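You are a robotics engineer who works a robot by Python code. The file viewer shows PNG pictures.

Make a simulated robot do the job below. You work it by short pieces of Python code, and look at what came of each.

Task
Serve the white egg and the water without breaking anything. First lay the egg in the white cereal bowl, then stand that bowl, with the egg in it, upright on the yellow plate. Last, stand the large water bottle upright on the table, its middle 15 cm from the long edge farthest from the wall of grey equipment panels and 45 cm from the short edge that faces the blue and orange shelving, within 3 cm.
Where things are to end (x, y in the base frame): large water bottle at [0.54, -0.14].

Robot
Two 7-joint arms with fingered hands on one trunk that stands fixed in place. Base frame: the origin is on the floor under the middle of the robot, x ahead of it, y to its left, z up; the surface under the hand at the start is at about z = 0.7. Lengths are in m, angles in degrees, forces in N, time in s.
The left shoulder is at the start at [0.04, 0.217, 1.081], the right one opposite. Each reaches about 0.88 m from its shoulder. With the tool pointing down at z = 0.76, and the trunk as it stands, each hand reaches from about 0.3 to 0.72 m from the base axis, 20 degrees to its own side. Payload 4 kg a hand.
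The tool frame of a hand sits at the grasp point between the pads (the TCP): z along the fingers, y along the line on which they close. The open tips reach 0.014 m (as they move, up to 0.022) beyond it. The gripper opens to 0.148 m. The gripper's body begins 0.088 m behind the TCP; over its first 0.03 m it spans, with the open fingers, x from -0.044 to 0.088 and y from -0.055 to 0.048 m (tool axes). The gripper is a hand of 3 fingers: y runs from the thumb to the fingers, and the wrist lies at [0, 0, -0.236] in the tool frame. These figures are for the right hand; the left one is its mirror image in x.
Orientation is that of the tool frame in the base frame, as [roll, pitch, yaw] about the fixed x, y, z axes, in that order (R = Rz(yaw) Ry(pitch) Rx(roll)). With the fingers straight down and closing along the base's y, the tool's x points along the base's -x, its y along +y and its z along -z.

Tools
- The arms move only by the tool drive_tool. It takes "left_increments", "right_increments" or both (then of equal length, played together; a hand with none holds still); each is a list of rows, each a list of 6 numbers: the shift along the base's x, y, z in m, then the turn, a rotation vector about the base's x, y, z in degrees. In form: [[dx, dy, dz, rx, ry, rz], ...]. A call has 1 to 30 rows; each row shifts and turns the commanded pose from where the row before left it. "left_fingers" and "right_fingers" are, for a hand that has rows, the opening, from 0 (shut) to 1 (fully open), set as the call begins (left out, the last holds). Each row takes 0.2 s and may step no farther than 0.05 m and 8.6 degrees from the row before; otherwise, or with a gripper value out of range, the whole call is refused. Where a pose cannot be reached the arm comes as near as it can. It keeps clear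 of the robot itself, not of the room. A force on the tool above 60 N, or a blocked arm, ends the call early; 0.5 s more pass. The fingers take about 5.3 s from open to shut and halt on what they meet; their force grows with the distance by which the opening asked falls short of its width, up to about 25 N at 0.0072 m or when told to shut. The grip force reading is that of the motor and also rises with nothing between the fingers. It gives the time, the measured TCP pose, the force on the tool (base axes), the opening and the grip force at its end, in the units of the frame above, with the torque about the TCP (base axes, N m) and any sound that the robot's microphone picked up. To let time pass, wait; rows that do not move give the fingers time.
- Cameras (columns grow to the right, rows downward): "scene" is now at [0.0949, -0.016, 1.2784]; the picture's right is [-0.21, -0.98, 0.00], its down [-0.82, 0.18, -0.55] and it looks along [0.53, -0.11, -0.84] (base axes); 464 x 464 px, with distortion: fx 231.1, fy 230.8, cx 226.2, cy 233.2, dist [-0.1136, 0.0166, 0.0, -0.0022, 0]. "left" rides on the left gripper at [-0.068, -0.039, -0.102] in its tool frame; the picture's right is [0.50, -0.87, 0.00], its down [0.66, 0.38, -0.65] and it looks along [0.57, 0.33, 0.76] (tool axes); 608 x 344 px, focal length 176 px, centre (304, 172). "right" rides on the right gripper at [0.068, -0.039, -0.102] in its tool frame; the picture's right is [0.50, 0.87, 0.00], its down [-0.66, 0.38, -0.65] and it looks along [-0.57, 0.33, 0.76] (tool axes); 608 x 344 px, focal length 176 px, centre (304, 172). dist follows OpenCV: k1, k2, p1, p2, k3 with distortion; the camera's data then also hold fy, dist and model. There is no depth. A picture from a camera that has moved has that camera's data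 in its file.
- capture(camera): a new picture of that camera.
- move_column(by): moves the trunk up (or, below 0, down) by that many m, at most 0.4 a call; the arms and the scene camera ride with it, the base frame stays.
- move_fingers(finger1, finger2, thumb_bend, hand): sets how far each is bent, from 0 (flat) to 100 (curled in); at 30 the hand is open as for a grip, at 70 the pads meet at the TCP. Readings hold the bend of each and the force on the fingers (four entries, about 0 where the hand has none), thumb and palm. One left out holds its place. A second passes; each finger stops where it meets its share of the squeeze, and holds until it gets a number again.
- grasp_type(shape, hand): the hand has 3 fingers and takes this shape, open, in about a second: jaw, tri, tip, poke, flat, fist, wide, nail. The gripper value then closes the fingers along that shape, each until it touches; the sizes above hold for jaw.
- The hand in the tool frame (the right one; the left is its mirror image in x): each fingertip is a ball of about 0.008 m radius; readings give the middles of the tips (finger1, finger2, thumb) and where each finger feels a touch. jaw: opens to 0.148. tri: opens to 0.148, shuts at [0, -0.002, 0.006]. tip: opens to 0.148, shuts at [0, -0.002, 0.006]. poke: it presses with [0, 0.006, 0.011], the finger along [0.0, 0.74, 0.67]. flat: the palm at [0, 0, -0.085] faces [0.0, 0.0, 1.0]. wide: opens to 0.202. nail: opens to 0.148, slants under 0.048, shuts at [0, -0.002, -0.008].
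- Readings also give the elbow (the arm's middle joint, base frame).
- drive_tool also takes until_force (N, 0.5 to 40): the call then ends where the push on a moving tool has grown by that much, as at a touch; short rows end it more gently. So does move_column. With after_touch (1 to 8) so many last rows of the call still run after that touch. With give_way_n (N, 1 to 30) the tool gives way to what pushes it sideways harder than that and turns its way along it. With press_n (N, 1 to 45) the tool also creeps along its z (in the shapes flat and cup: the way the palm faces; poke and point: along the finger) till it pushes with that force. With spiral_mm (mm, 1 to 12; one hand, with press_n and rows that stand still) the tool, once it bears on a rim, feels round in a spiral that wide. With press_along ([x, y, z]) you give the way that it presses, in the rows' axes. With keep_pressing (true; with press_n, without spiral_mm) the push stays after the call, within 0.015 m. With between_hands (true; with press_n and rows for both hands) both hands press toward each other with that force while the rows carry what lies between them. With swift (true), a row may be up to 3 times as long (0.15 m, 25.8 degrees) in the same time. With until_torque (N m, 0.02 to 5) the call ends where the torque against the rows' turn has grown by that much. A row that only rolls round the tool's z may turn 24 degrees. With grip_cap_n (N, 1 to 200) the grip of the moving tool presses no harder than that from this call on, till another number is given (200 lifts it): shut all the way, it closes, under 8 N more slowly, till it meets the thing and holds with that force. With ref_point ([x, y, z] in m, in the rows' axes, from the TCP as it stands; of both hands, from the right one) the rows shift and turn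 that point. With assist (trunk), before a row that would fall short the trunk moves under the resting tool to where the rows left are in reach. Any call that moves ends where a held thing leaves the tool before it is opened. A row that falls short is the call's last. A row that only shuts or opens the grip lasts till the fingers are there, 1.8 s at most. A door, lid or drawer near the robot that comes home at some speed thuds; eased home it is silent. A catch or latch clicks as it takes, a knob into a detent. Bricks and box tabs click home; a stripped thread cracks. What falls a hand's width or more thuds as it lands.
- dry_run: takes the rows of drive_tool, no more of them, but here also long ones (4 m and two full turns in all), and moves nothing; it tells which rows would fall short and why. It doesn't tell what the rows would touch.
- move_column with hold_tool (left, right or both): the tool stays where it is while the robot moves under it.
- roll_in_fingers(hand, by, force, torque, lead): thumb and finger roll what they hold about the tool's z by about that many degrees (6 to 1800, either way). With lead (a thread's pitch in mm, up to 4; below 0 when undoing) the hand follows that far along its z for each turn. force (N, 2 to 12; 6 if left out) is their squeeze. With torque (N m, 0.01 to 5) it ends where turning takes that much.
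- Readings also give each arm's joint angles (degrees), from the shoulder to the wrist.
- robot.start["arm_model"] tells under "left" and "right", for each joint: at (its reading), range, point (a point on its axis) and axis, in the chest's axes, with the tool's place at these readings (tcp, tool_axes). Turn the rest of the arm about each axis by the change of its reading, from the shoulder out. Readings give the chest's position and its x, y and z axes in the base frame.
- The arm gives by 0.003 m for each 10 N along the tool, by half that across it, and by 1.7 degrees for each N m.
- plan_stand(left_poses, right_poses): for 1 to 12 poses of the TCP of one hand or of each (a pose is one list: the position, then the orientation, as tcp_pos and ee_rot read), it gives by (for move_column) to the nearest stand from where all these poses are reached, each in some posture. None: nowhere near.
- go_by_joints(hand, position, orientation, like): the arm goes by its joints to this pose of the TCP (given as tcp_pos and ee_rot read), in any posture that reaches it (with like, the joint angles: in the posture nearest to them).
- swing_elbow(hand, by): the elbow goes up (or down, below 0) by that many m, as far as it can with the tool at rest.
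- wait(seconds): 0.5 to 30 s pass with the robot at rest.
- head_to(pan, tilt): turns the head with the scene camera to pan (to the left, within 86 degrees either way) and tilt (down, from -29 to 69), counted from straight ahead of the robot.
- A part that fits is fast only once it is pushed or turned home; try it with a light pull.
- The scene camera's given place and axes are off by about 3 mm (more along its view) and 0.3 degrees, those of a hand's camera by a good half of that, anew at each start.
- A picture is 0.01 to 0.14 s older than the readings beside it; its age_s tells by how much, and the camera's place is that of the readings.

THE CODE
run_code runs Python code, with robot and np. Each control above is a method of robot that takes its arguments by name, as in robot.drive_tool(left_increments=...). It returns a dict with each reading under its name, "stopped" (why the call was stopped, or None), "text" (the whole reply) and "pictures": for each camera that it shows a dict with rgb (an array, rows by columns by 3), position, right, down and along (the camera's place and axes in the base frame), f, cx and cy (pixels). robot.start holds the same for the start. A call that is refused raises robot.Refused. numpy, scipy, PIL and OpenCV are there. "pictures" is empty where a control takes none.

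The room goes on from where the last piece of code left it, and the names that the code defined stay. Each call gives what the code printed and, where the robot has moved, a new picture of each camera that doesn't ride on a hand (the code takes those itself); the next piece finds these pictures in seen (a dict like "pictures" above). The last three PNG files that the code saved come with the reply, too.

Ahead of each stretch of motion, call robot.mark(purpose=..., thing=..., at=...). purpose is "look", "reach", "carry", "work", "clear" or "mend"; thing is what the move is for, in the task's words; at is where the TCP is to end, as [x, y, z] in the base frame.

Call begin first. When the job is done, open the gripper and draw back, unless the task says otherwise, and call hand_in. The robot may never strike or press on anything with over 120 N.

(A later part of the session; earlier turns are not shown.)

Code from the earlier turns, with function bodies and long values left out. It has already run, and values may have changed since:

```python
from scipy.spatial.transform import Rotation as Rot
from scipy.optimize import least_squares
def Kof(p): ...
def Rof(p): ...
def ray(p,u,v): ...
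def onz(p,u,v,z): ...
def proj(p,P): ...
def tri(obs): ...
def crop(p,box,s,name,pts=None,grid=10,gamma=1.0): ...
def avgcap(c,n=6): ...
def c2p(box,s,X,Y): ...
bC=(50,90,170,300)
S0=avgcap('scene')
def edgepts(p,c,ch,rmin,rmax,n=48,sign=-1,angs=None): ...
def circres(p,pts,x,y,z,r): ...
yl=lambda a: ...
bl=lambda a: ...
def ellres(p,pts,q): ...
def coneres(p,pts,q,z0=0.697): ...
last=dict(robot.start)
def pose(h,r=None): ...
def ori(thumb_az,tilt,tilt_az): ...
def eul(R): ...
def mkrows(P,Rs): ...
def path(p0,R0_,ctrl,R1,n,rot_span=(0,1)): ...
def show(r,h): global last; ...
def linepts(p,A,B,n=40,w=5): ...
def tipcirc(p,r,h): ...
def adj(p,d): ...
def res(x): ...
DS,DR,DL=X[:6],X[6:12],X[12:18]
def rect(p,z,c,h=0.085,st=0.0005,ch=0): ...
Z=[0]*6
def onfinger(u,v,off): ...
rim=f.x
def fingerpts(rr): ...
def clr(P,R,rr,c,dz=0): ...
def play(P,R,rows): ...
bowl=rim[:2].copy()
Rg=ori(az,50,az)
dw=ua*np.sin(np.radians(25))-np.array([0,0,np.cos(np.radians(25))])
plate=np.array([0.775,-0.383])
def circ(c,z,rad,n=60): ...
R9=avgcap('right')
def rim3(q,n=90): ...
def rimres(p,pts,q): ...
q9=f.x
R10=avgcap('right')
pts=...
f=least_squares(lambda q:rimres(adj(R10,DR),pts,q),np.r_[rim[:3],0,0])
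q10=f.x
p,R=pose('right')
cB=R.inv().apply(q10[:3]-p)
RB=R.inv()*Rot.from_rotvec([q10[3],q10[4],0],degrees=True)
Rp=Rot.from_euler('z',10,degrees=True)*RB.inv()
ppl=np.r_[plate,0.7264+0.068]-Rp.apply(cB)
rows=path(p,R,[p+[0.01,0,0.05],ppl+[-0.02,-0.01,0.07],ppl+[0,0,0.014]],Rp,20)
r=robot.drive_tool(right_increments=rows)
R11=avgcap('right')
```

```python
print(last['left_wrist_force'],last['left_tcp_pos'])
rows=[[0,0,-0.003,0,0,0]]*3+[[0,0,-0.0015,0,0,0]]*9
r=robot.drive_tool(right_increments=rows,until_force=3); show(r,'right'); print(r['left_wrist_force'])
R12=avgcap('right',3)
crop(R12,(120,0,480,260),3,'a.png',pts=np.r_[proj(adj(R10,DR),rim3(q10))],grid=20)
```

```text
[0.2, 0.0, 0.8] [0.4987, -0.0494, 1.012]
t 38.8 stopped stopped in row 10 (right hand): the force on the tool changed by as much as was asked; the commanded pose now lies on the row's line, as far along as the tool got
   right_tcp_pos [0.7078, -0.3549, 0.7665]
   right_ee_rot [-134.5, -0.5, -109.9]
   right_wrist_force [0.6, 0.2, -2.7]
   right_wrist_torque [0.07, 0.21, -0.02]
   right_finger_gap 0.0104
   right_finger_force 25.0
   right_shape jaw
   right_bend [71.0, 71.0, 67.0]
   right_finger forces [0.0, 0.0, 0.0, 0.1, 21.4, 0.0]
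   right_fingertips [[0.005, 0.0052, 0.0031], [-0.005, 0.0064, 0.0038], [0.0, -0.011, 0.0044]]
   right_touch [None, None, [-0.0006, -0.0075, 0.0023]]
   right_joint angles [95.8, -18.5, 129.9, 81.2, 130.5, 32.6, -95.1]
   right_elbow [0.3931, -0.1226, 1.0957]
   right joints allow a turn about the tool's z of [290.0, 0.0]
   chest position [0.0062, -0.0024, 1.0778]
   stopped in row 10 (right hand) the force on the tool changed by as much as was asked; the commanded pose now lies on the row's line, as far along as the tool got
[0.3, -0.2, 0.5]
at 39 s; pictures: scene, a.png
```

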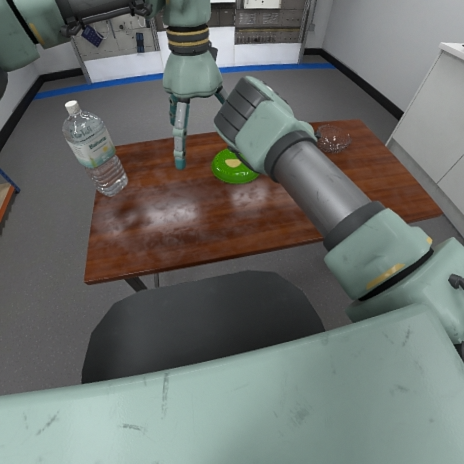

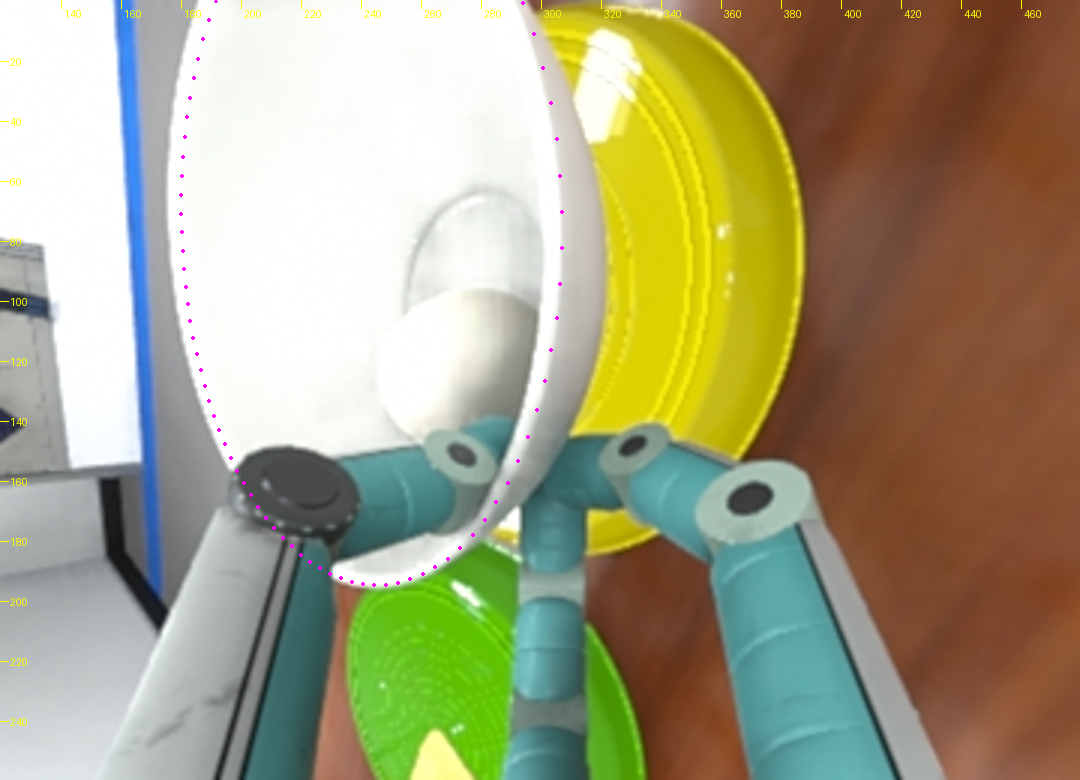

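```python
prest=np.array([0.50,-0.62,0.92])
robot.mark(purpose='clear',thing='white cereal bowl',at=prest.tolist())
r=robot.drive_tool(right_increments=[Z]*4,right_fingers=0.3); show(r,'right')
R13=avgcap('right',3)
crop(R13,(120,0,480,260),3,'a.png',pts=proj(adj(R13,DR),circ(plate,0.795,0.0752)),grid=20)
p,R=pose('right')
u2=np.array([np.cos(np.radians(-20)),np.sin(np.radians(-20)),0]);dw2=u2*np.sin(np.radians(22))-np.array([0,0,np.cos(np.radians(22))])
Rrest=ori(-40,35,-40)
rows=path(p,R,[p-dw2*0.14,prest+[0.08,0.12,0],prest],Rrest,15,rot_span=(0.3,1))
for P,Rr in list(play(p,R,rows))[:7]: print(P,clr(P,Rr,0.03,plate,0.025).round(1))
print(robot.dry_run(right_increments=rows)['text'])
```

```text
t 40.7 stopped None
   right_tcp_pos [0.7083, -0.3546, 0.7668]
   right_ee_rot [-134.7, -0.6, -109.9]
   right_wrist_force [0.1, -0.6, 0.2]
   right_mean force [0.01, -0.14, -0.65]
   right_wrist_torque [0.0, 0.05, 0.01]
   right_finger_gap 0.0454
   right_finger_force 0.1
   right_shape jaw
   right_bend [58.0, 58.0, 58.0]
   right_finger forces [0.1, 0.1, 0.1, 0.1, 0.0, 0.1]
   right_fingertips [[0.0258, 0.0151, 0.0057], [-0.0261, 0.0148, 0.0064], [0.0005, -0.0318, 0.0062]]
   right_joint angles [95.8, -18.4, 130.1, 80.8, 130.1, 32.3, -94.7]
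   right_elbow [0.3935, -0.1226, 1.0949]
   right joints allow a turn about the tool's z of [290.0, 0.0]
   chest position [0.0057, -0.0022, 1.0779]
max step 0.0426 3.36
[ 0.7067 -0.3541  0.7709] [11.2 13.5 11.7 21.4]
[ 0.7017 -0.3533  0.7831] [11.  12.7  9.7 32.3]
[ 0.6928 -0.3544  0.8024] [14.5 13.9 17.4 51.1]
[ 0.6793 -0.361   0.8266] [31.1 25.7 39.2 76.6]
[ 0.6614 -0.3764  0.8516] [ 60.5  49.6  66.1 103.7]
[ 0.6405 -0.4008  0.8735] [ 94.1  76.6  94.2 129.6]
[ 0.6183 -0.4317  0.8905] [129.5 104.8 123.6 158.2]
every row is in reach
right fingertips at the last pose, as now bent (base frame): [[0.476, -0.635, 0.907], [0.51, -0.595, 0.907], [0.522, -0.64, 0.933]]
at 41 s; pictures: scene, a.png
```

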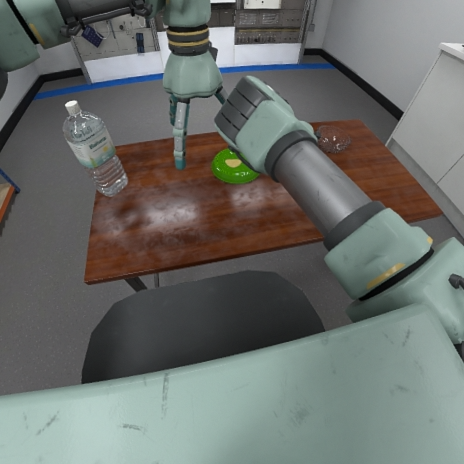

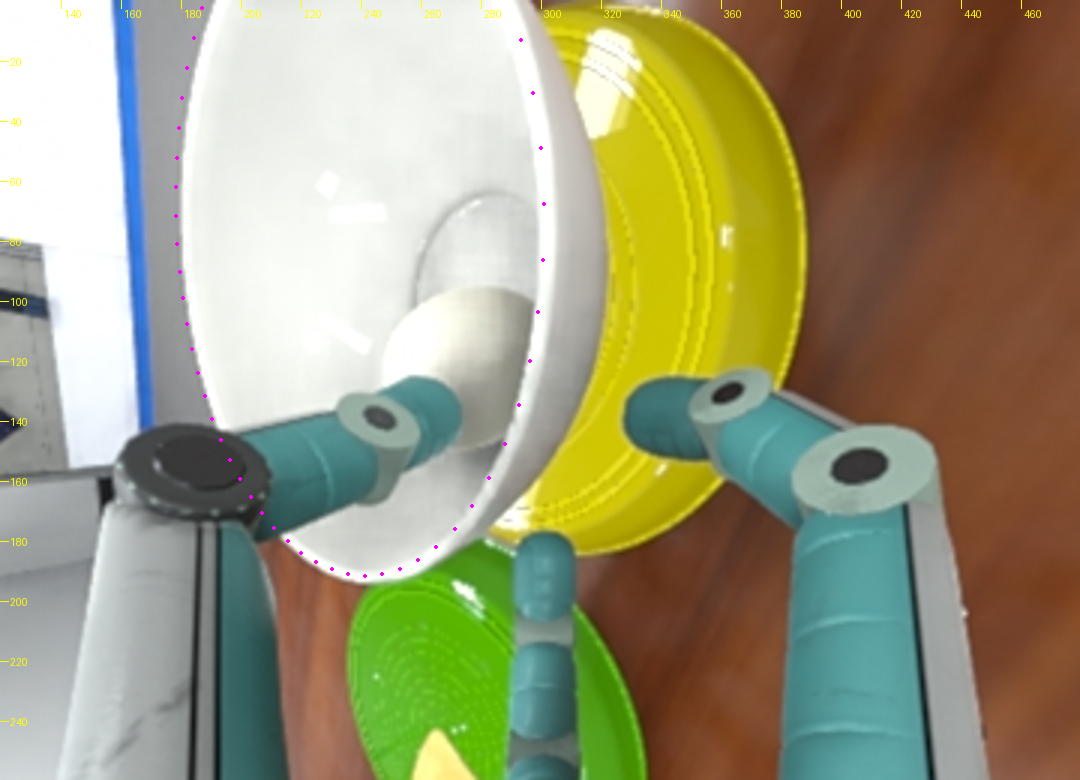

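```python
prest=np.array([0.48,-0.72,0.89]);Rrest=ori(-40,30,-40)
rows=path(p,R,[p-dw2*0.15,prest+[0.09,0.18,0],prest],Rrest,17,rot_span=(0.3,1))
t=robot.dry_run(right_increments=rows)['text'];print(t)
if 'every row' in t:
    robot.mark(purpose='clear',thing='white cereal bowl',at=prest.tolist())
    r=robot.drive_tool(right_increments=rows,right_fingers=1.0); show(r,'right'); show(r,'left')
    R14=avgcap('right');S14=avgcap('scene');L14=avgcap('left')
    crop(S14,(50,80,390,230),4,'a.png',grid=20)
    crop(R14,(0,0,608,344),3,'b.png',grid=50)
```

```text
max step 0.0454 3.3
every row is in reach
right fingertips at the last pose, as now bent (base frame): [[0.455, -0.734, 0.878], [0.489, -0.695, 0.878], [0.503, -0.74, 0.901]]
t 44.7 stopped None
   right_tcp_pos [0.4804, -0.722, 0.8909]
   right_ee_rot [-150.2, -0.3, -129.9]
   right_wrist_force [-0.2, -0.3, -0.7]
   right_wrist_torque [0.02, -0.01, 0.0]
   right_finger_gap 0.1469
   right_finger_force 0.1
   right_shape jaw
   right_bend [30.0, 30.0, 31.0]
   right_finger forces [0.0, 0.0, 0.1, 0.0, 0.1, 0.0]
   right_fingertips [[0.0706, 0.0419, 0.0061], [-0.071, 0.0407, 0.0061], [0.0001, -0.0826, 0.006]]
   right_joint angles [111.9, 23.0, 113.0, 74.5, 73.2, 57.7, -78.2]
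   right_elbow [0.3453, -0.384, 1.191]
   right joints allow a turn about the tool's z of [250.0, -140.0]
   chest position [0.0064, -0.0032, 1.0812]
t 44.7 stopped None
   left_tcp_pos [0.4985, -0.0497, 1.012]
   left_ee_rot [179.9, 0.0, -179.9]
   left_wrist_force [0.1, 0.4, 0.5]
   left_wrist_torque [0.01, 0.04, -0.01]
   left_finger_gap 0.1475
   left_finger_force 0.0
   left_shape jaw
   left_bend [30.0, 30.0, 30.0]
   left_finger forces [0.0, 0.0, 0.1, 0.0, 0.0, 0.0]
   left_fingertips [[-0.0713, 0.0414, 0.0056], [0.0708, 0.0412, 0.0056], [-0.0011, -0.082, 0.0062]]
   left_joint angles [113.1, 3.1, -94.4, 74.6, -104.7, 114.0, -56.3]
   left_elbow [0.3801, 0.2066, 1.2217]
   chest position [0.0064, -0.0032, 1.0812]
at 45 s; pictures: scene, a.png, b.png
```

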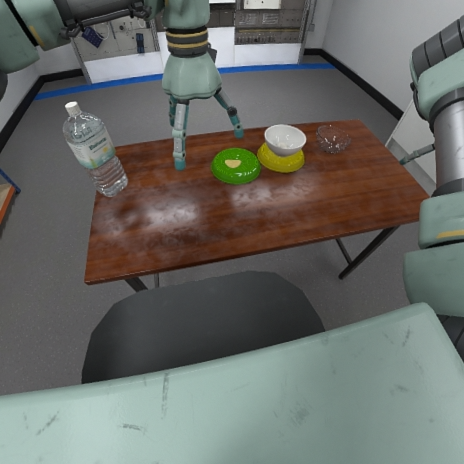

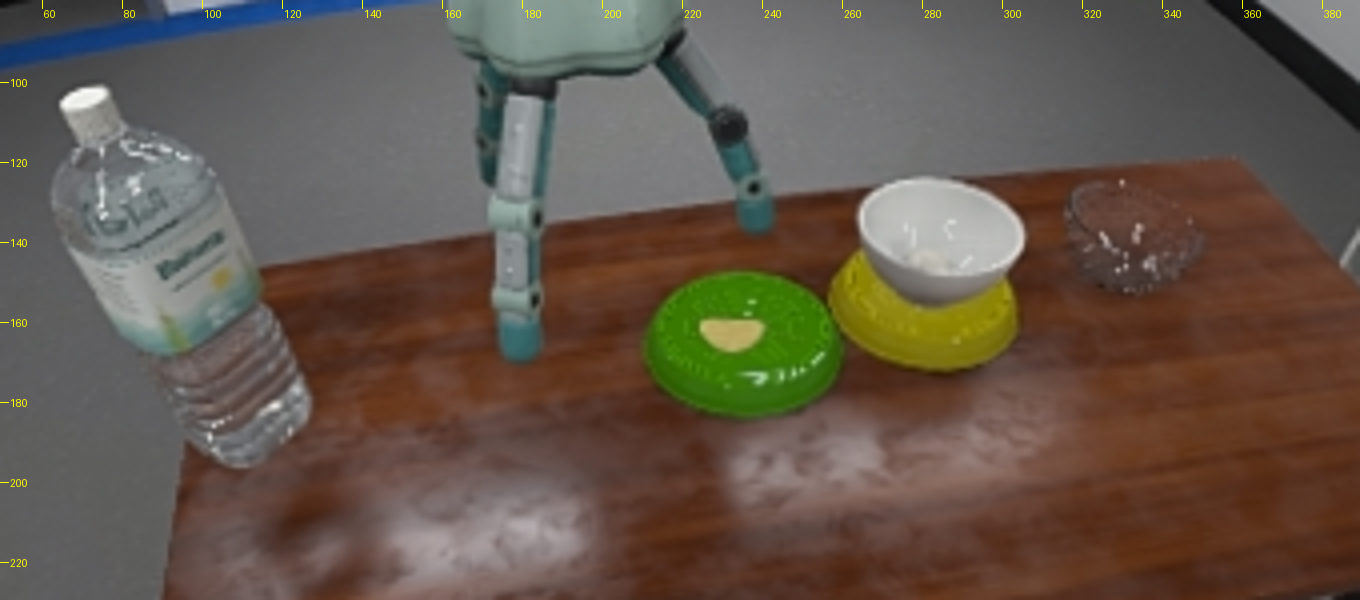

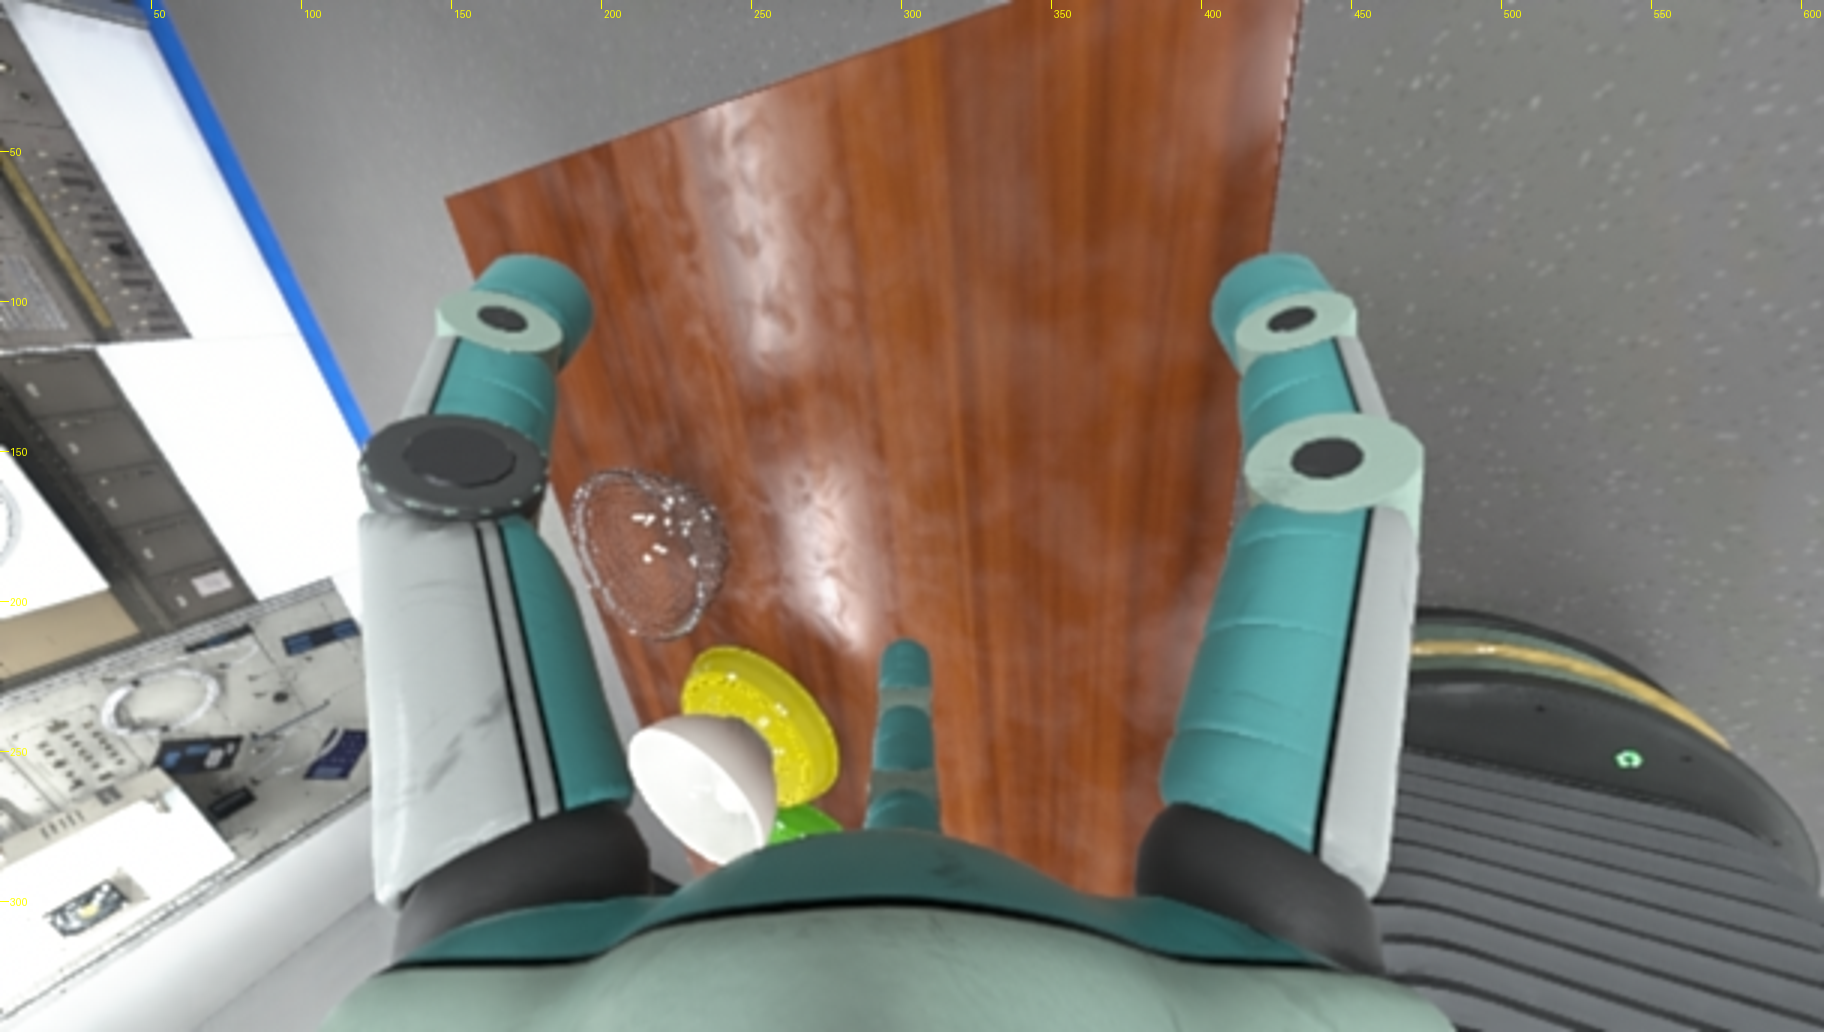

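```python
capuv=c2p((55,92),11,180,135)
cap=onz(adj(S0,DS),*capuv,1.005);print(cap,[onz(adj(S0,DS),*c2p(bC,6,*t),0.703).round(3) for t in [(290,608),(365,640),(460,575)]])
Rw=ori(-115,24,5);zw=Rw.apply([0,0,1])
pgw=cap-[0,0,0.02]-zw*0.006; pw=pgw-zw*0.07
p,R=pose('left')
rows=path(p,R,[p+[0.05,0.12,0.09],pw-zw*0.07,pw],Rw,15)
t=robot.dry_run(left_increments=rows+path(pw,Rw,[pgw],Rw,3)+[[0,0,0.04,0,0,0],[-0.21,-0.4,0,0,0,0],[0,0,-0.04,0,0,0]])['text'];print(t)
if 'every row' in t:
    robot.mark(purpose='reach',thing='large water bottle',at=pgw.round(3).tolist())
    r=robot.drive_tool(left_increments=rows,left_fingers=0.47); show(r,'left'); r15=r
    L15=avgcap('left');S15=avgcap('scene')
    crop(L15,(170,30,440,240),5,'a.png',pts=np.r_[tipcirc(adj(L15,DL),r,'left'),proj(adj(L15,DL),cap)],grid=20)
    crop(S15,(30,50,120,140),11,'b.png',pts=tipcirc(adj(S15,DS),r,'left'))
```

```text
[0.7441 0.2484 1.005 ] [array([0.733, 0.304, 0.703]), array([0.696, 0.256, 0.703]), array([0.736, 0.203, 0.703])]
max step 0.0416 3.61
max step 0.035 0.0
every row is in reach
left fingertips at the last pose, as now bent (base frame): [[0.607, -0.143, 1.02], [0.489, -0.082, 0.97], [0.501, -0.224, 0.97]]
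t 49.0 stopped None
   left_tcp_pos [0.7114, 0.2481, 1.0556]
   left_ee_rot [167.5, 20.5, 152.7]
   left_wrist_force [-0.1, 0.4, -0.3]
   left_wrist_torque [-0.01, 0.04, 0.02]
   left_finger_gap 0.0695
   left_finger_force 0.1
   left_shape jaw
   left_bend [51.0, 51.0, 51.0]
   left_finger forces [0.0, 0.1, 0.1, 0.0, 0.1, 0.1]
   left_fingertips [[-0.0371, 0.0226, 0.0057], [0.0369, 0.0219, 0.006], [0.0001, -0.043, 0.0062]]
   left_joint angles [114.8, 24.5, -105.8, 53.5, -110.3, 94.6, -115.6]
   left_elbow [0.3558, 0.3404, 1.2176]
   left joints allow a turn about the tool's z of [50.0, -300.0]
   chest position [0.0043, -0.0018, 1.0814]
at 49 s; pictures: scene, a.png, b.png
```

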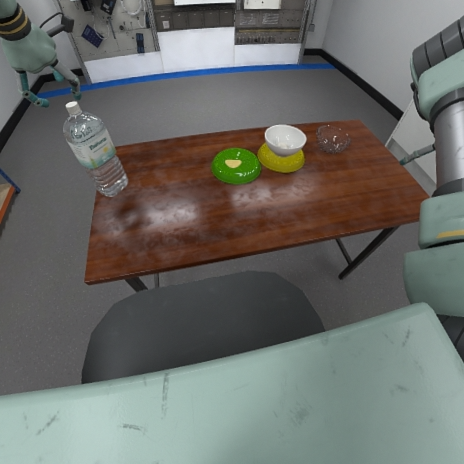

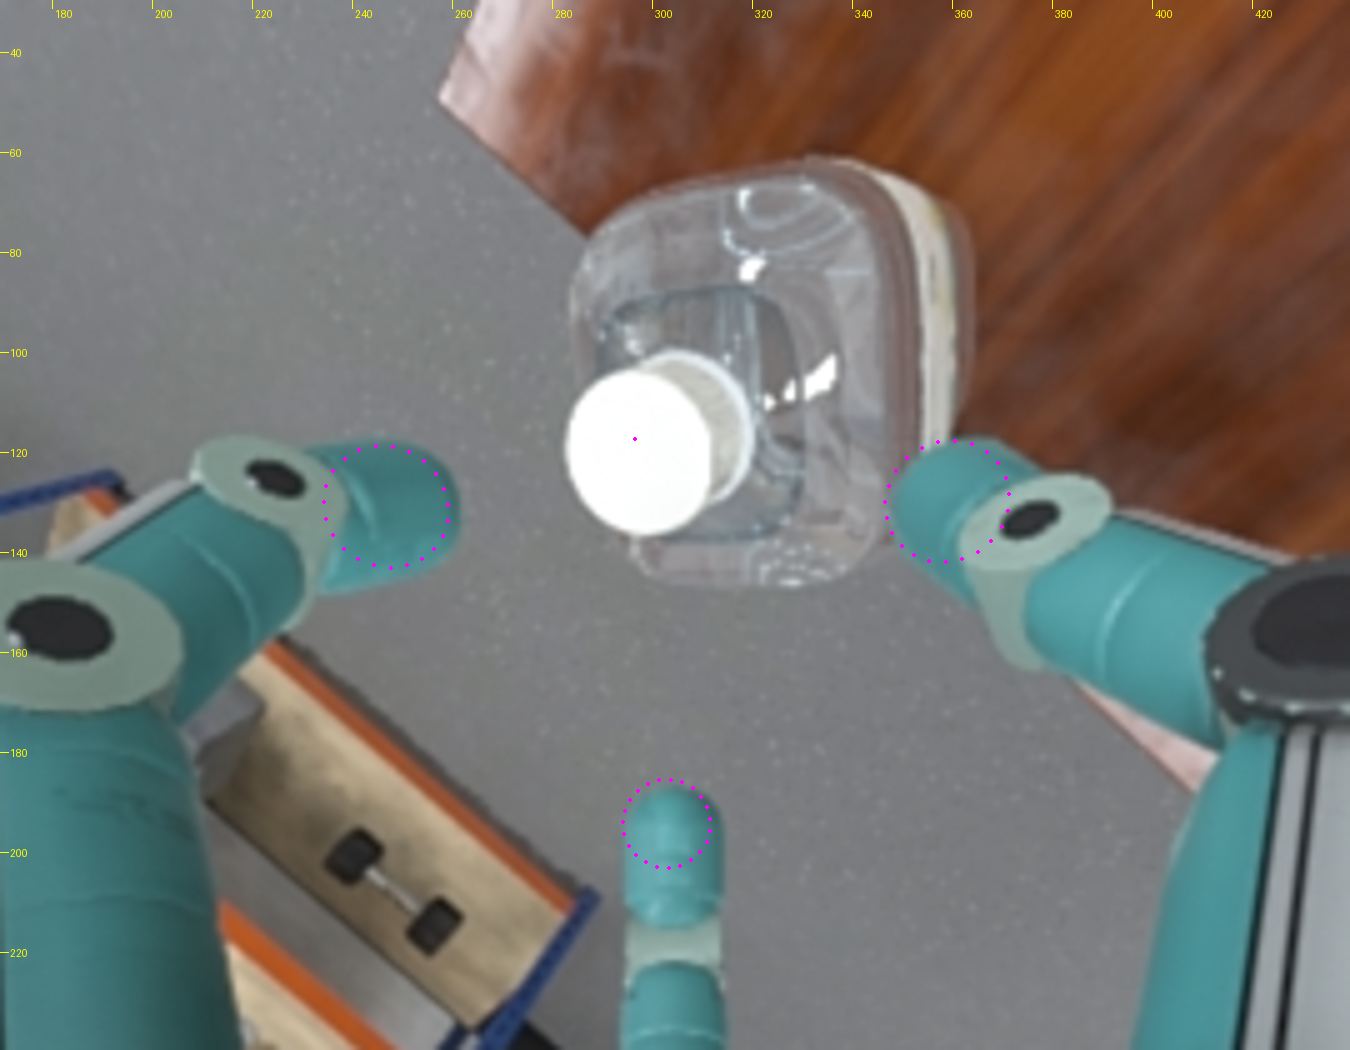

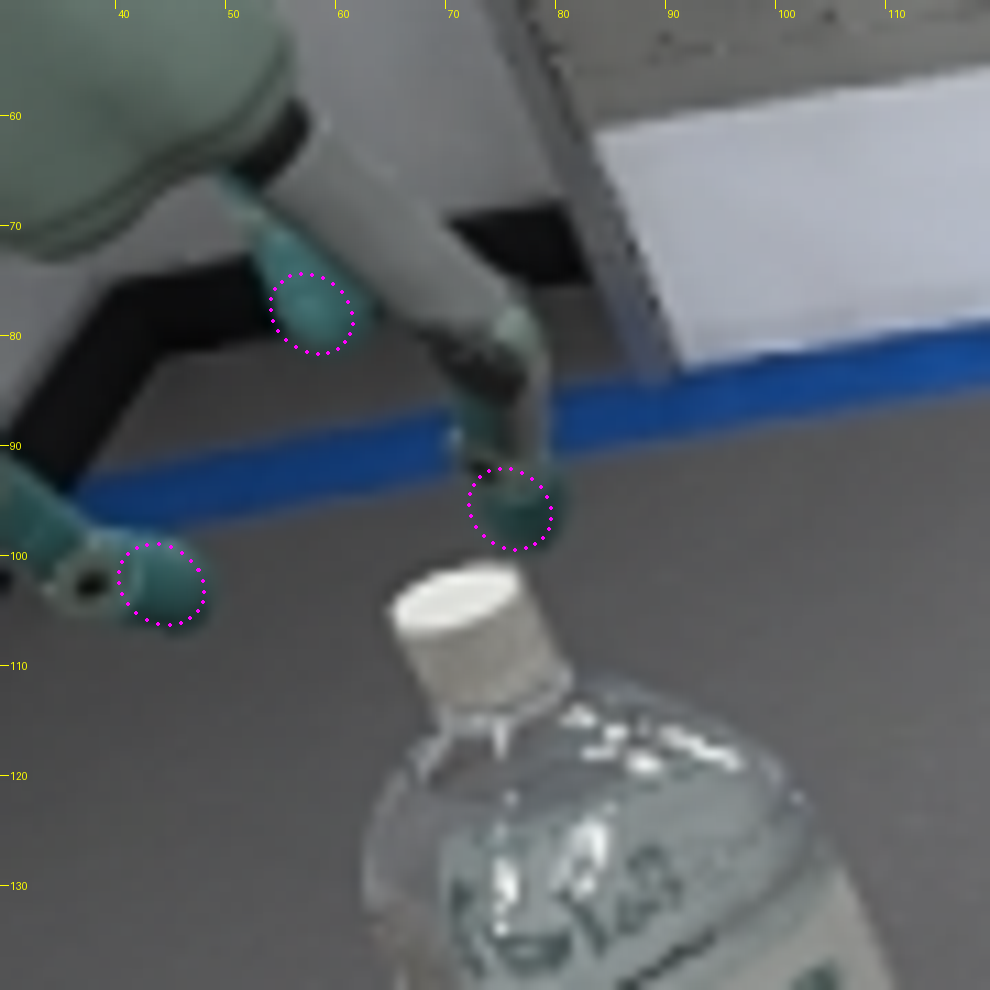

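```python
DL2=DL+np.array([-0.8,-0.3,0,0,0,0]); pL=adj(L15,DL2); pS=adj(S15,DS)
pS['cx']+=0.6;pS['cy']+=0.1
cap,e=tri([(pL,*c2p((170,30),5,638,452)),(pS,*c2p((30,50),11,456,599))]);print('cap',cap,e)
pts=[c2p((170,30),5,*t) for t in [(566,445),(635,369),(710,455),(645,535),(586,393),(693,512)]]
f=least_squares(lambda q:circres(pL,pts,q[0],q[1],cap[2],q[2]),[0.74,0.25,0.015]);print('top',f.x);cap[:2]=f.x[:2]
pts=[c2p((170,30),5,*t) for t in [(650,358),(680,350),(725,370),(752,420),(742,473),(718,499)]]
f=least_squares(lambda q:circres(pL,pts,cap[0],cap[1],*q),[0.98,0.017]);print('ring',f.x,f.fun)
def rz(p,u,v):
    d=ray(p,u,v);o=p['position'];t=((cap[:2]-o[:2])@d[:2])/(d[:2]@d[:2]);X=o+t*d;return np.linalg.norm(X[:2]-cap[:2]).round(4),X[2].round(4)
for t in [(390,615),(522,578),(432,710),(570,672),(443,722),(420,755),(385,795),(362,860),(600,677),(680,695),(750,740),(800,795)]: print(t,rz(pS,*c2p((30,50),11,*t)))
```

```text
cap [0.7427 0.2495 1.006 ] [array([ 0.1, -0.2]), array([-0.09, -0.  ])]
top [0.7425 0.2506 0.0152]
ring [0.9814 0.0162] [-0.0698  0.2373  0.0008  0.005  -0.2168  0.0435]
(390, 615) (np.float64(0.0136), np.float64(1.0075))
(522, 578) (np.float64(0.0168), np.float64(1.0055))
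(432, 710) (np.float64(0.0153), np.float64(0.9841))
(570, 672) (np.float64(0.0173), np.float64(0.9814))
(443, 722) (np.float64(0.0143), np.float64(0.9805))
(420, 755) (np.float64(0.0226), np.float64(0.9753))
(385, 795) (np.float64(0.0342), np.float64(0.9698))
(362, 860) (np.float64(0.0464), np.float64(0.9579))
(600, 677) (np.float64(0.0232), np.float64(0.978))
(680, 695) (np.float64(0.0387), np.float64(0.968))
(750, 740) (np.float64(0.0497), np.float64(0.9521))
(800, 795) (np.float64(0.0556), np.float64(0.9348))
at 49 s; pictures: none, as the robot has not moved
```

```python
p,R=pose('left')
def gw(th):
    Rw=ori(-117,th,3);zw=Rw.apply([0,0,1]);t=np.tan(np.radians(th))
    c=np.r_[cap[:2],0.9865+0.5*0.0225*t]
    return Rw,zw,c-zw*0.006
for th in (21,20,19,18,17):
    Rw,zw,pgw=gw(th)
    print(th,pgw,robot.dry_run(left_increments=path(p,R,[pgw-zw*0.03,pgw],Rw,6)+[[-0.002,-0.002,0.018,0,0,0]])['text'])
```

```text
max step 0.0165 0.87
21 [0.7403 0.2504 0.9964] every row is in reach
left fingertips at the last pose, as now bent (base frame): [[0.781, 0.251, 1.025], [0.719, 0.284, 1.002], [0.722, 0.21, 1.002]]
max step 0.0166 1.09
20 [0.7404 0.2504 0.9962] every row is in reach
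left fingertips at the last pose, as now bent (base frame): [[0.781, 0.251, 1.024], [0.719, 0.285, 1.002], [0.722, 0.21, 1.002]]
max step 0.0166 1.31
19 [0.7405 0.2504 0.996 ] every row is in reach
left fingertips at the last pose, as now bent (base frame): [[0.781, 0.251, 1.023], [0.719, 0.285, 1.002], [0.722, 0.21, 1.002]]
max step 0.0167 1.55
18 [0.7406 0.2505 0.9959] every row is in reach
left fingertips at the last pose, as now bent (base frame): [[0.781, 0.251, 1.022], [0.719, 0.285, 1.002], [0.722, 0.21, 1.002]]
max step 0.0167 1.79
17 [0.7407 0.2505 0.9957] every row is in reach
left fingertips at the last pose, as now bent (base frame): [[0.782, 0.251, 1.021], [0.719, 0.285, 1.002], [0.722, 0.21, 1.002]]
at 49 s; pictures: scene
```

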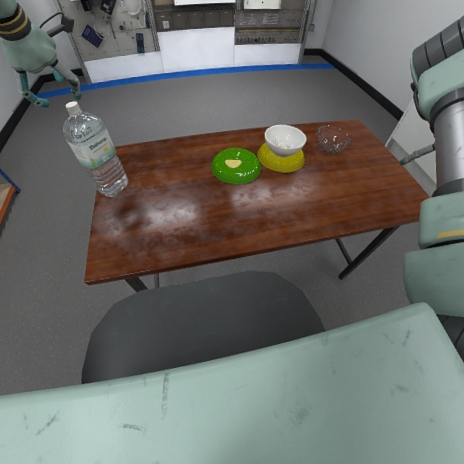

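```python
m=robot.start['arm_model']['left'];P_=np.array(m['point']);A_=np.array(m['axis'])
for a in (2,10,20,30,35,40,53.5):
    w=P_[3]+Rot.from_rotvec(A_[3]*np.radians(a-m['at'][3])).apply(P_[5]-P_[3]);print(a,np.linalg.norm(w-P_[1]))
for th in (20,18,17,16,15):
    Rw,zw,pgw=gw(th);print(th,np.linalg.norm(pgw+[0,0,0.015]-zw*0.236-[0.039,0.216,1.082]))
```

```text
2 0.6439503794140244
10 0.6458390161510059
20 0.6438558136076373
30 0.6370626223660738
35 0.6318778482367307
40 0.6255140844825688
53.5 0.6025514058542738
20 0.6396458121784488
18 0.6479523806137099
17 0.6521155711413694
16 0.6562835609623674
15 0.6604550263012454
at 49 s; pictures: none, as the robot has not moved
```

```python
Rw,zw,pgw=gw(17)
robot.mark(purpose='reach',thing='large water bottle',at=pgw.round(3).tolist())
r=robot.move_column(by=0.12,hold_tool='left'); show(r,'left')
p,R=pose('left')
r=robot.drive_tool(left_increments=path(p,R,[pgw-zw*0.03,pgw],Rw,8),left_fingers=0.38); show(r,'left'); r16=r
L16=avgcap('left');S16=avgcap('scene')
pL=adj(L16,DL2);pS=adj(S16,DS);pS['cx']+=0.6
mod=np.r_[circ(cap,1.006,0.0152,24),circ(cap,0.9814,0.0162,24)]
crop(L16,(220,80,400,220),7,'a.png',pts=proj(pL,mod),grid=20)
c=proj(pS,cap)[0].astype(int)
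crop(S16,(c[0]-35,c[1]-30,c[0]+35,c[1]+35),14,'b.png',pts=np.r_[tipcirc(pS,r,'left'),proj(pS,mod)])
```

```text
t 51.5 stopped None
   left_tcp_pos [0.7107, 0.2482, 1.0546]
   left_ee_rot [167.5, 20.4, 152.7]
   left_wrist_force [0.3, 0.3, 0.2]
   left_wrist_torque [-0.01, 0.0, 0.02]
   left_finger_gap 0.0695
   left_finger_force 0.1
   left_shape jaw
   left_bend [51.0, 51.0, 51.0]
   left_finger forces [0.0, 0.0, 0.1, 0.1, 0.0, 0.0]
   left_fingertips [[-0.0371, 0.0226, 0.0057], [0.0369, 0.0219, 0.006], [0.0001, -0.043, 0.0062]]
   left_joint angles [103.8, 29.8, -103.7, 65.6, -116.4, 83.6, -102.0]
   left_elbow [0.3644, 0.3709, 1.2724]
   chest position [0.0064, -0.0012, 1.1989]
max step 0.0127 1.35
t 54.2 stopped None
   left_tcp_pos [0.7413, 0.2508, 0.9968]
   left_ee_rot [171.1, 14.8, 151.8]
   left_wrist_force [-0.6, 0.0, -0.4]
   left_wrist_torque [0.02, 0.01, -0.03]
   left_finger_gap 0.0557
   left_finger_force 0.0
   left_shape jaw
   left_bend [55.0, 55.0, 55.0]
   left_finger forces [0.0, 0.0, 0.0, 0.0, 0.0, 0.0]
   left_fingertips [[-0.0305, 0.0181, 0.0062], [0.0306, 0.0184, 0.0056], [0.0003, -0.0366, 0.0055]]
   left_joint angles [96.3, 19.5, -103.3, 39.5, -109.0, 84.6, -121.1]
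   left_elbow [0.3946, 0.3133, 1.2321]
   left joints allow a turn about the tool's z of [50.0, -300.0]
   chest position [0.0066, -0.0015, 1.1989]
at 54 s; pictures: scene, a.png, b.png
```

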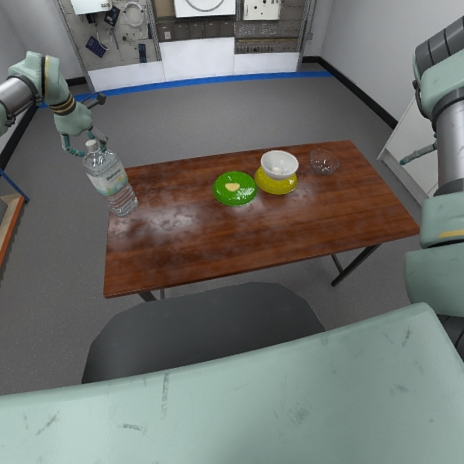

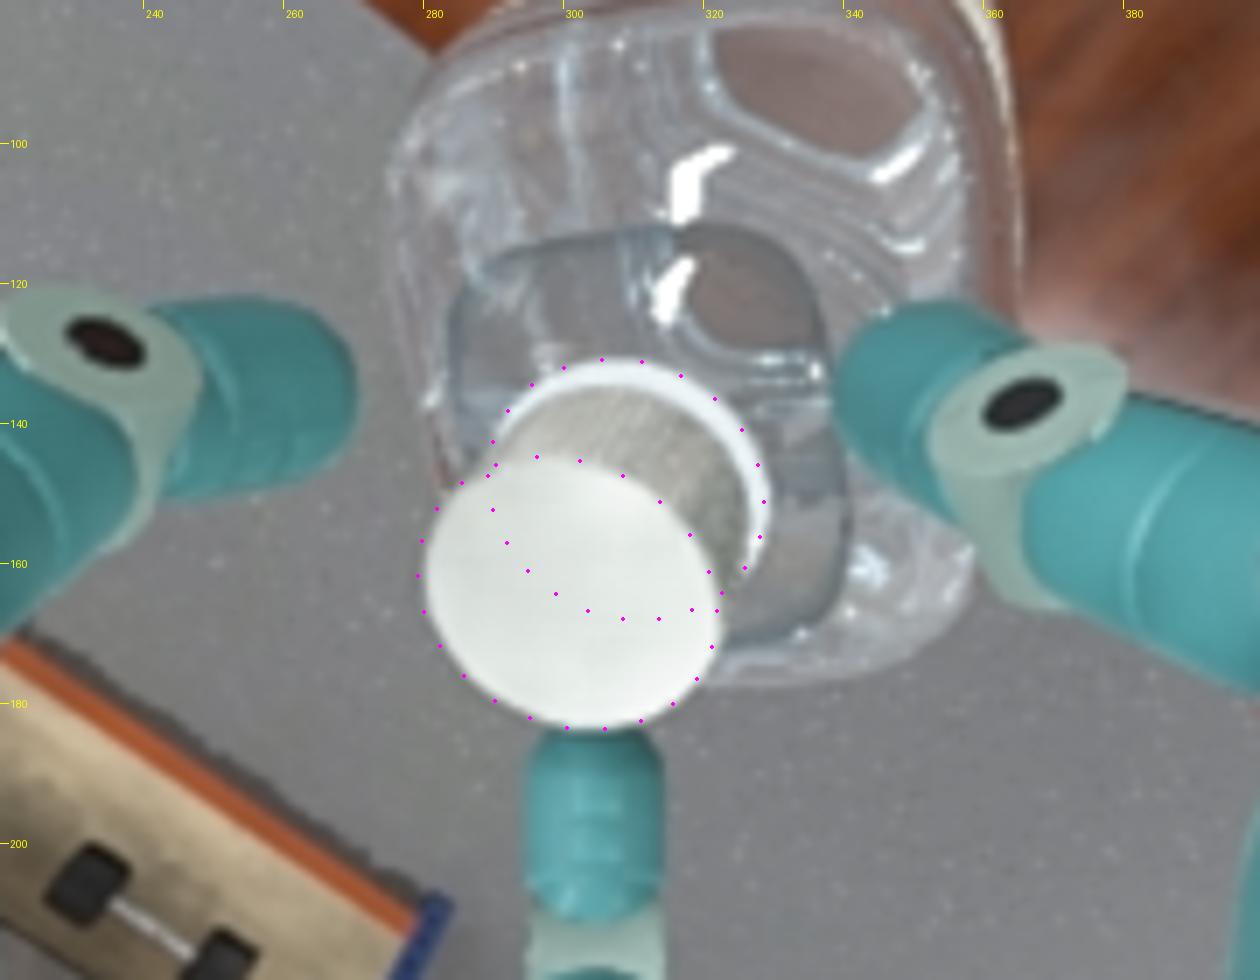

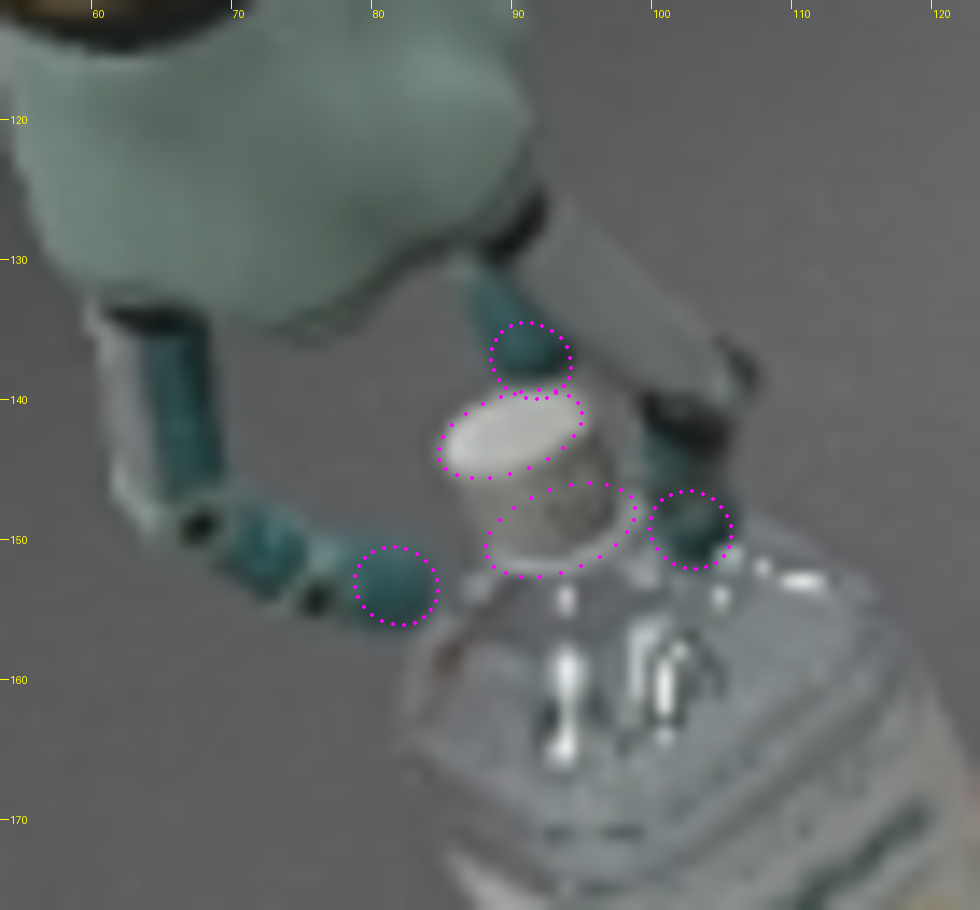

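```python
r=robot.drive_tool(left_increments=[Z]*9,left_fingers=0.0,grip_cap_n=200); show(r,'left'); r17=r
L17=avgcap('left');pL=adj(L17,DL2)
crop(L17,(220,80,400,220),7,'a.png',pts=proj(pL,mod),grid=20)
P,R=pose('left');print(P+R.apply(r['left_fingertips']));print([None if t is None else P+R.apply(t) for t in r.get('left_touch',[])])
```

```text
t 58.2 stopped None
   left_tcp_pos [0.7398, 0.25, 0.998]
   left_ee_rot [171.2, 14.6, 152.0]
   left_wrist_force [-1.7, 0.0, 0.0]
   left_mean force [-0.67, -0.46, 0.15]
   left_wrist_torque [-0.04, 0.17, -0.03]
   left_finger_gap 0.0273
   left_finger_force 24.8
   left_shape jaw
   left_bend [63.0, 64.0, 63.0]
   left_finger forces [20.6, 22.4, 0.1, 0.1, 24.0, 0.0]
   left_fingertips [[-0.0189, 0.0111, 0.0043], [0.0171, 0.0095, 0.0054], [0.0004, -0.0201, 0.0042]]
   left_touch [[-0.0143, 0.0078, 0.0037], [0.0134, 0.0061, 0.0056], [-0.0004, -0.0163, 0.0059]]
   left_joint angles [96.2, 19.2, -103.3, 38.9, -108.9, 85.0, -121.6]
   left_elbow [0.3918, 0.3064, 1.2322]
   left joints allow a turn about the tool's z of [50.0, -300.0]
   chest position [0.0068, -0.0013, 1.1988]
[[0.762  0.2514 1.0003]
 [0.7308 0.2663 0.9899]
 [0.732  0.2324 0.9909]]
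[array([0.7565, 0.2505, 0.9992]), array([0.7326, 0.2616, 0.9902]), array([0.7349, 0.2354, 0.99  ])]
at 58 s; pictures: scene, a.png
```

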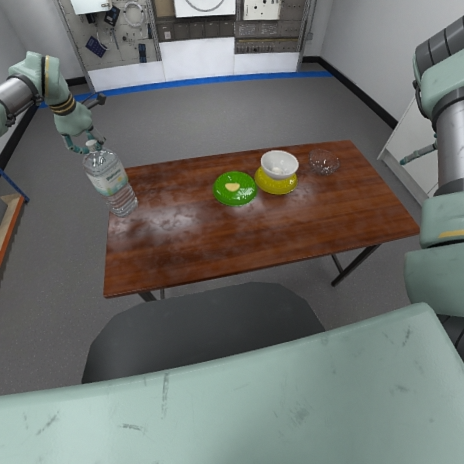

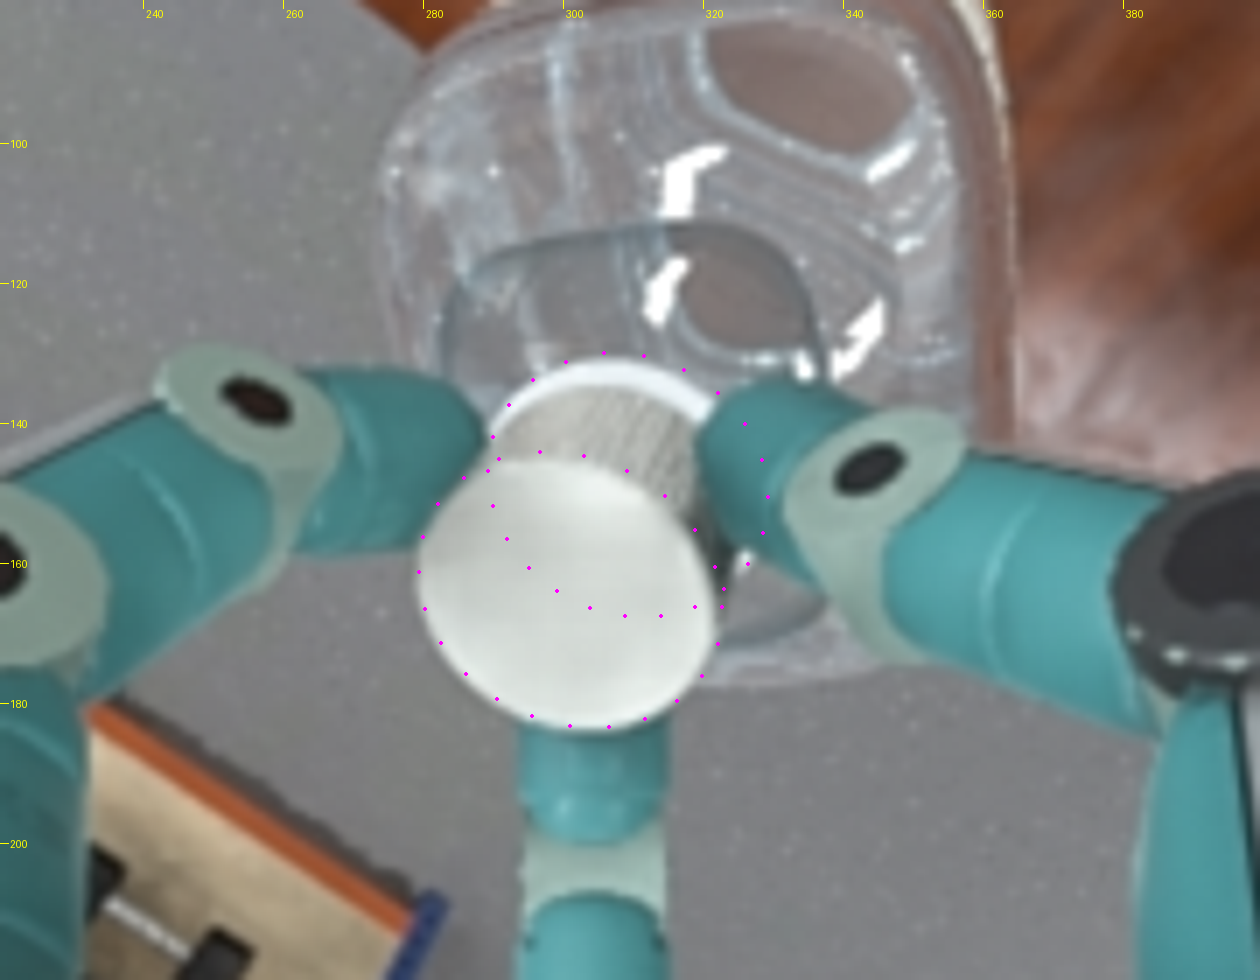

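```python
robot.mark(purpose='carry',thing='large water bottle',at=[0.538,-0.14,0.997])
p,R=pose('left')
r=robot.drive_tool(left_increments=path(p,Rw,[p+[-0.001,-0.001,0.018]],Rw,7)); show(r,'left'); r18=r
L18=avgcap('left');S18=avgcap('scene')
crop(L18,(220,80,400,220),7,'a.png',pts=proj(pL,mod),grid=20)
crop(S18,(60,110,170,230),8,'b.png');crop(S16,(60,110,170,230),8,'c.png')
```

```text
max step 0.004 0.0
t 60.8 stopped None
   left_tcp_pos [0.7397, 0.2505, 1.0136]
   left_ee_rot [171.3, 14.5, 151.9]
   left_wrist_force [-0.5, -0.2, -20.1]
   left_wrist_torque [0.02, 0.16, 0.01]
   left_finger_gap 0.0258
   left_finger_force 24.4
   left_shape jaw
   left_bend [64.0, 64.0, 63.0]
   left_finger forces [19.5, 20.9, 0.0, 0.0, 22.3, 0.0]
   left_fingertips [[-0.0161, 0.0107, 0.0053], [0.0187, 0.0079, 0.0061], [0.0008, -0.0213, 0.0058]]
   left_touch [[-0.0118, 0.0089, 0.0048], [0.0146, 0.0047, 0.0067], [-0.0008, -0.0166, 0.0073]]
   left_joint angles [98.3, 19.7, -103.8, 40.3, -108.8, 86.9, -121.6]
   left_elbow [0.3917, 0.3118, 1.2436]
   left joints allow a turn about the tool's z of [50.0, -300.0]
   chest position [0.0097, -0.0, 1.1996]
at 61 s; pictures: scene, a.png, b.png, c.png
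```

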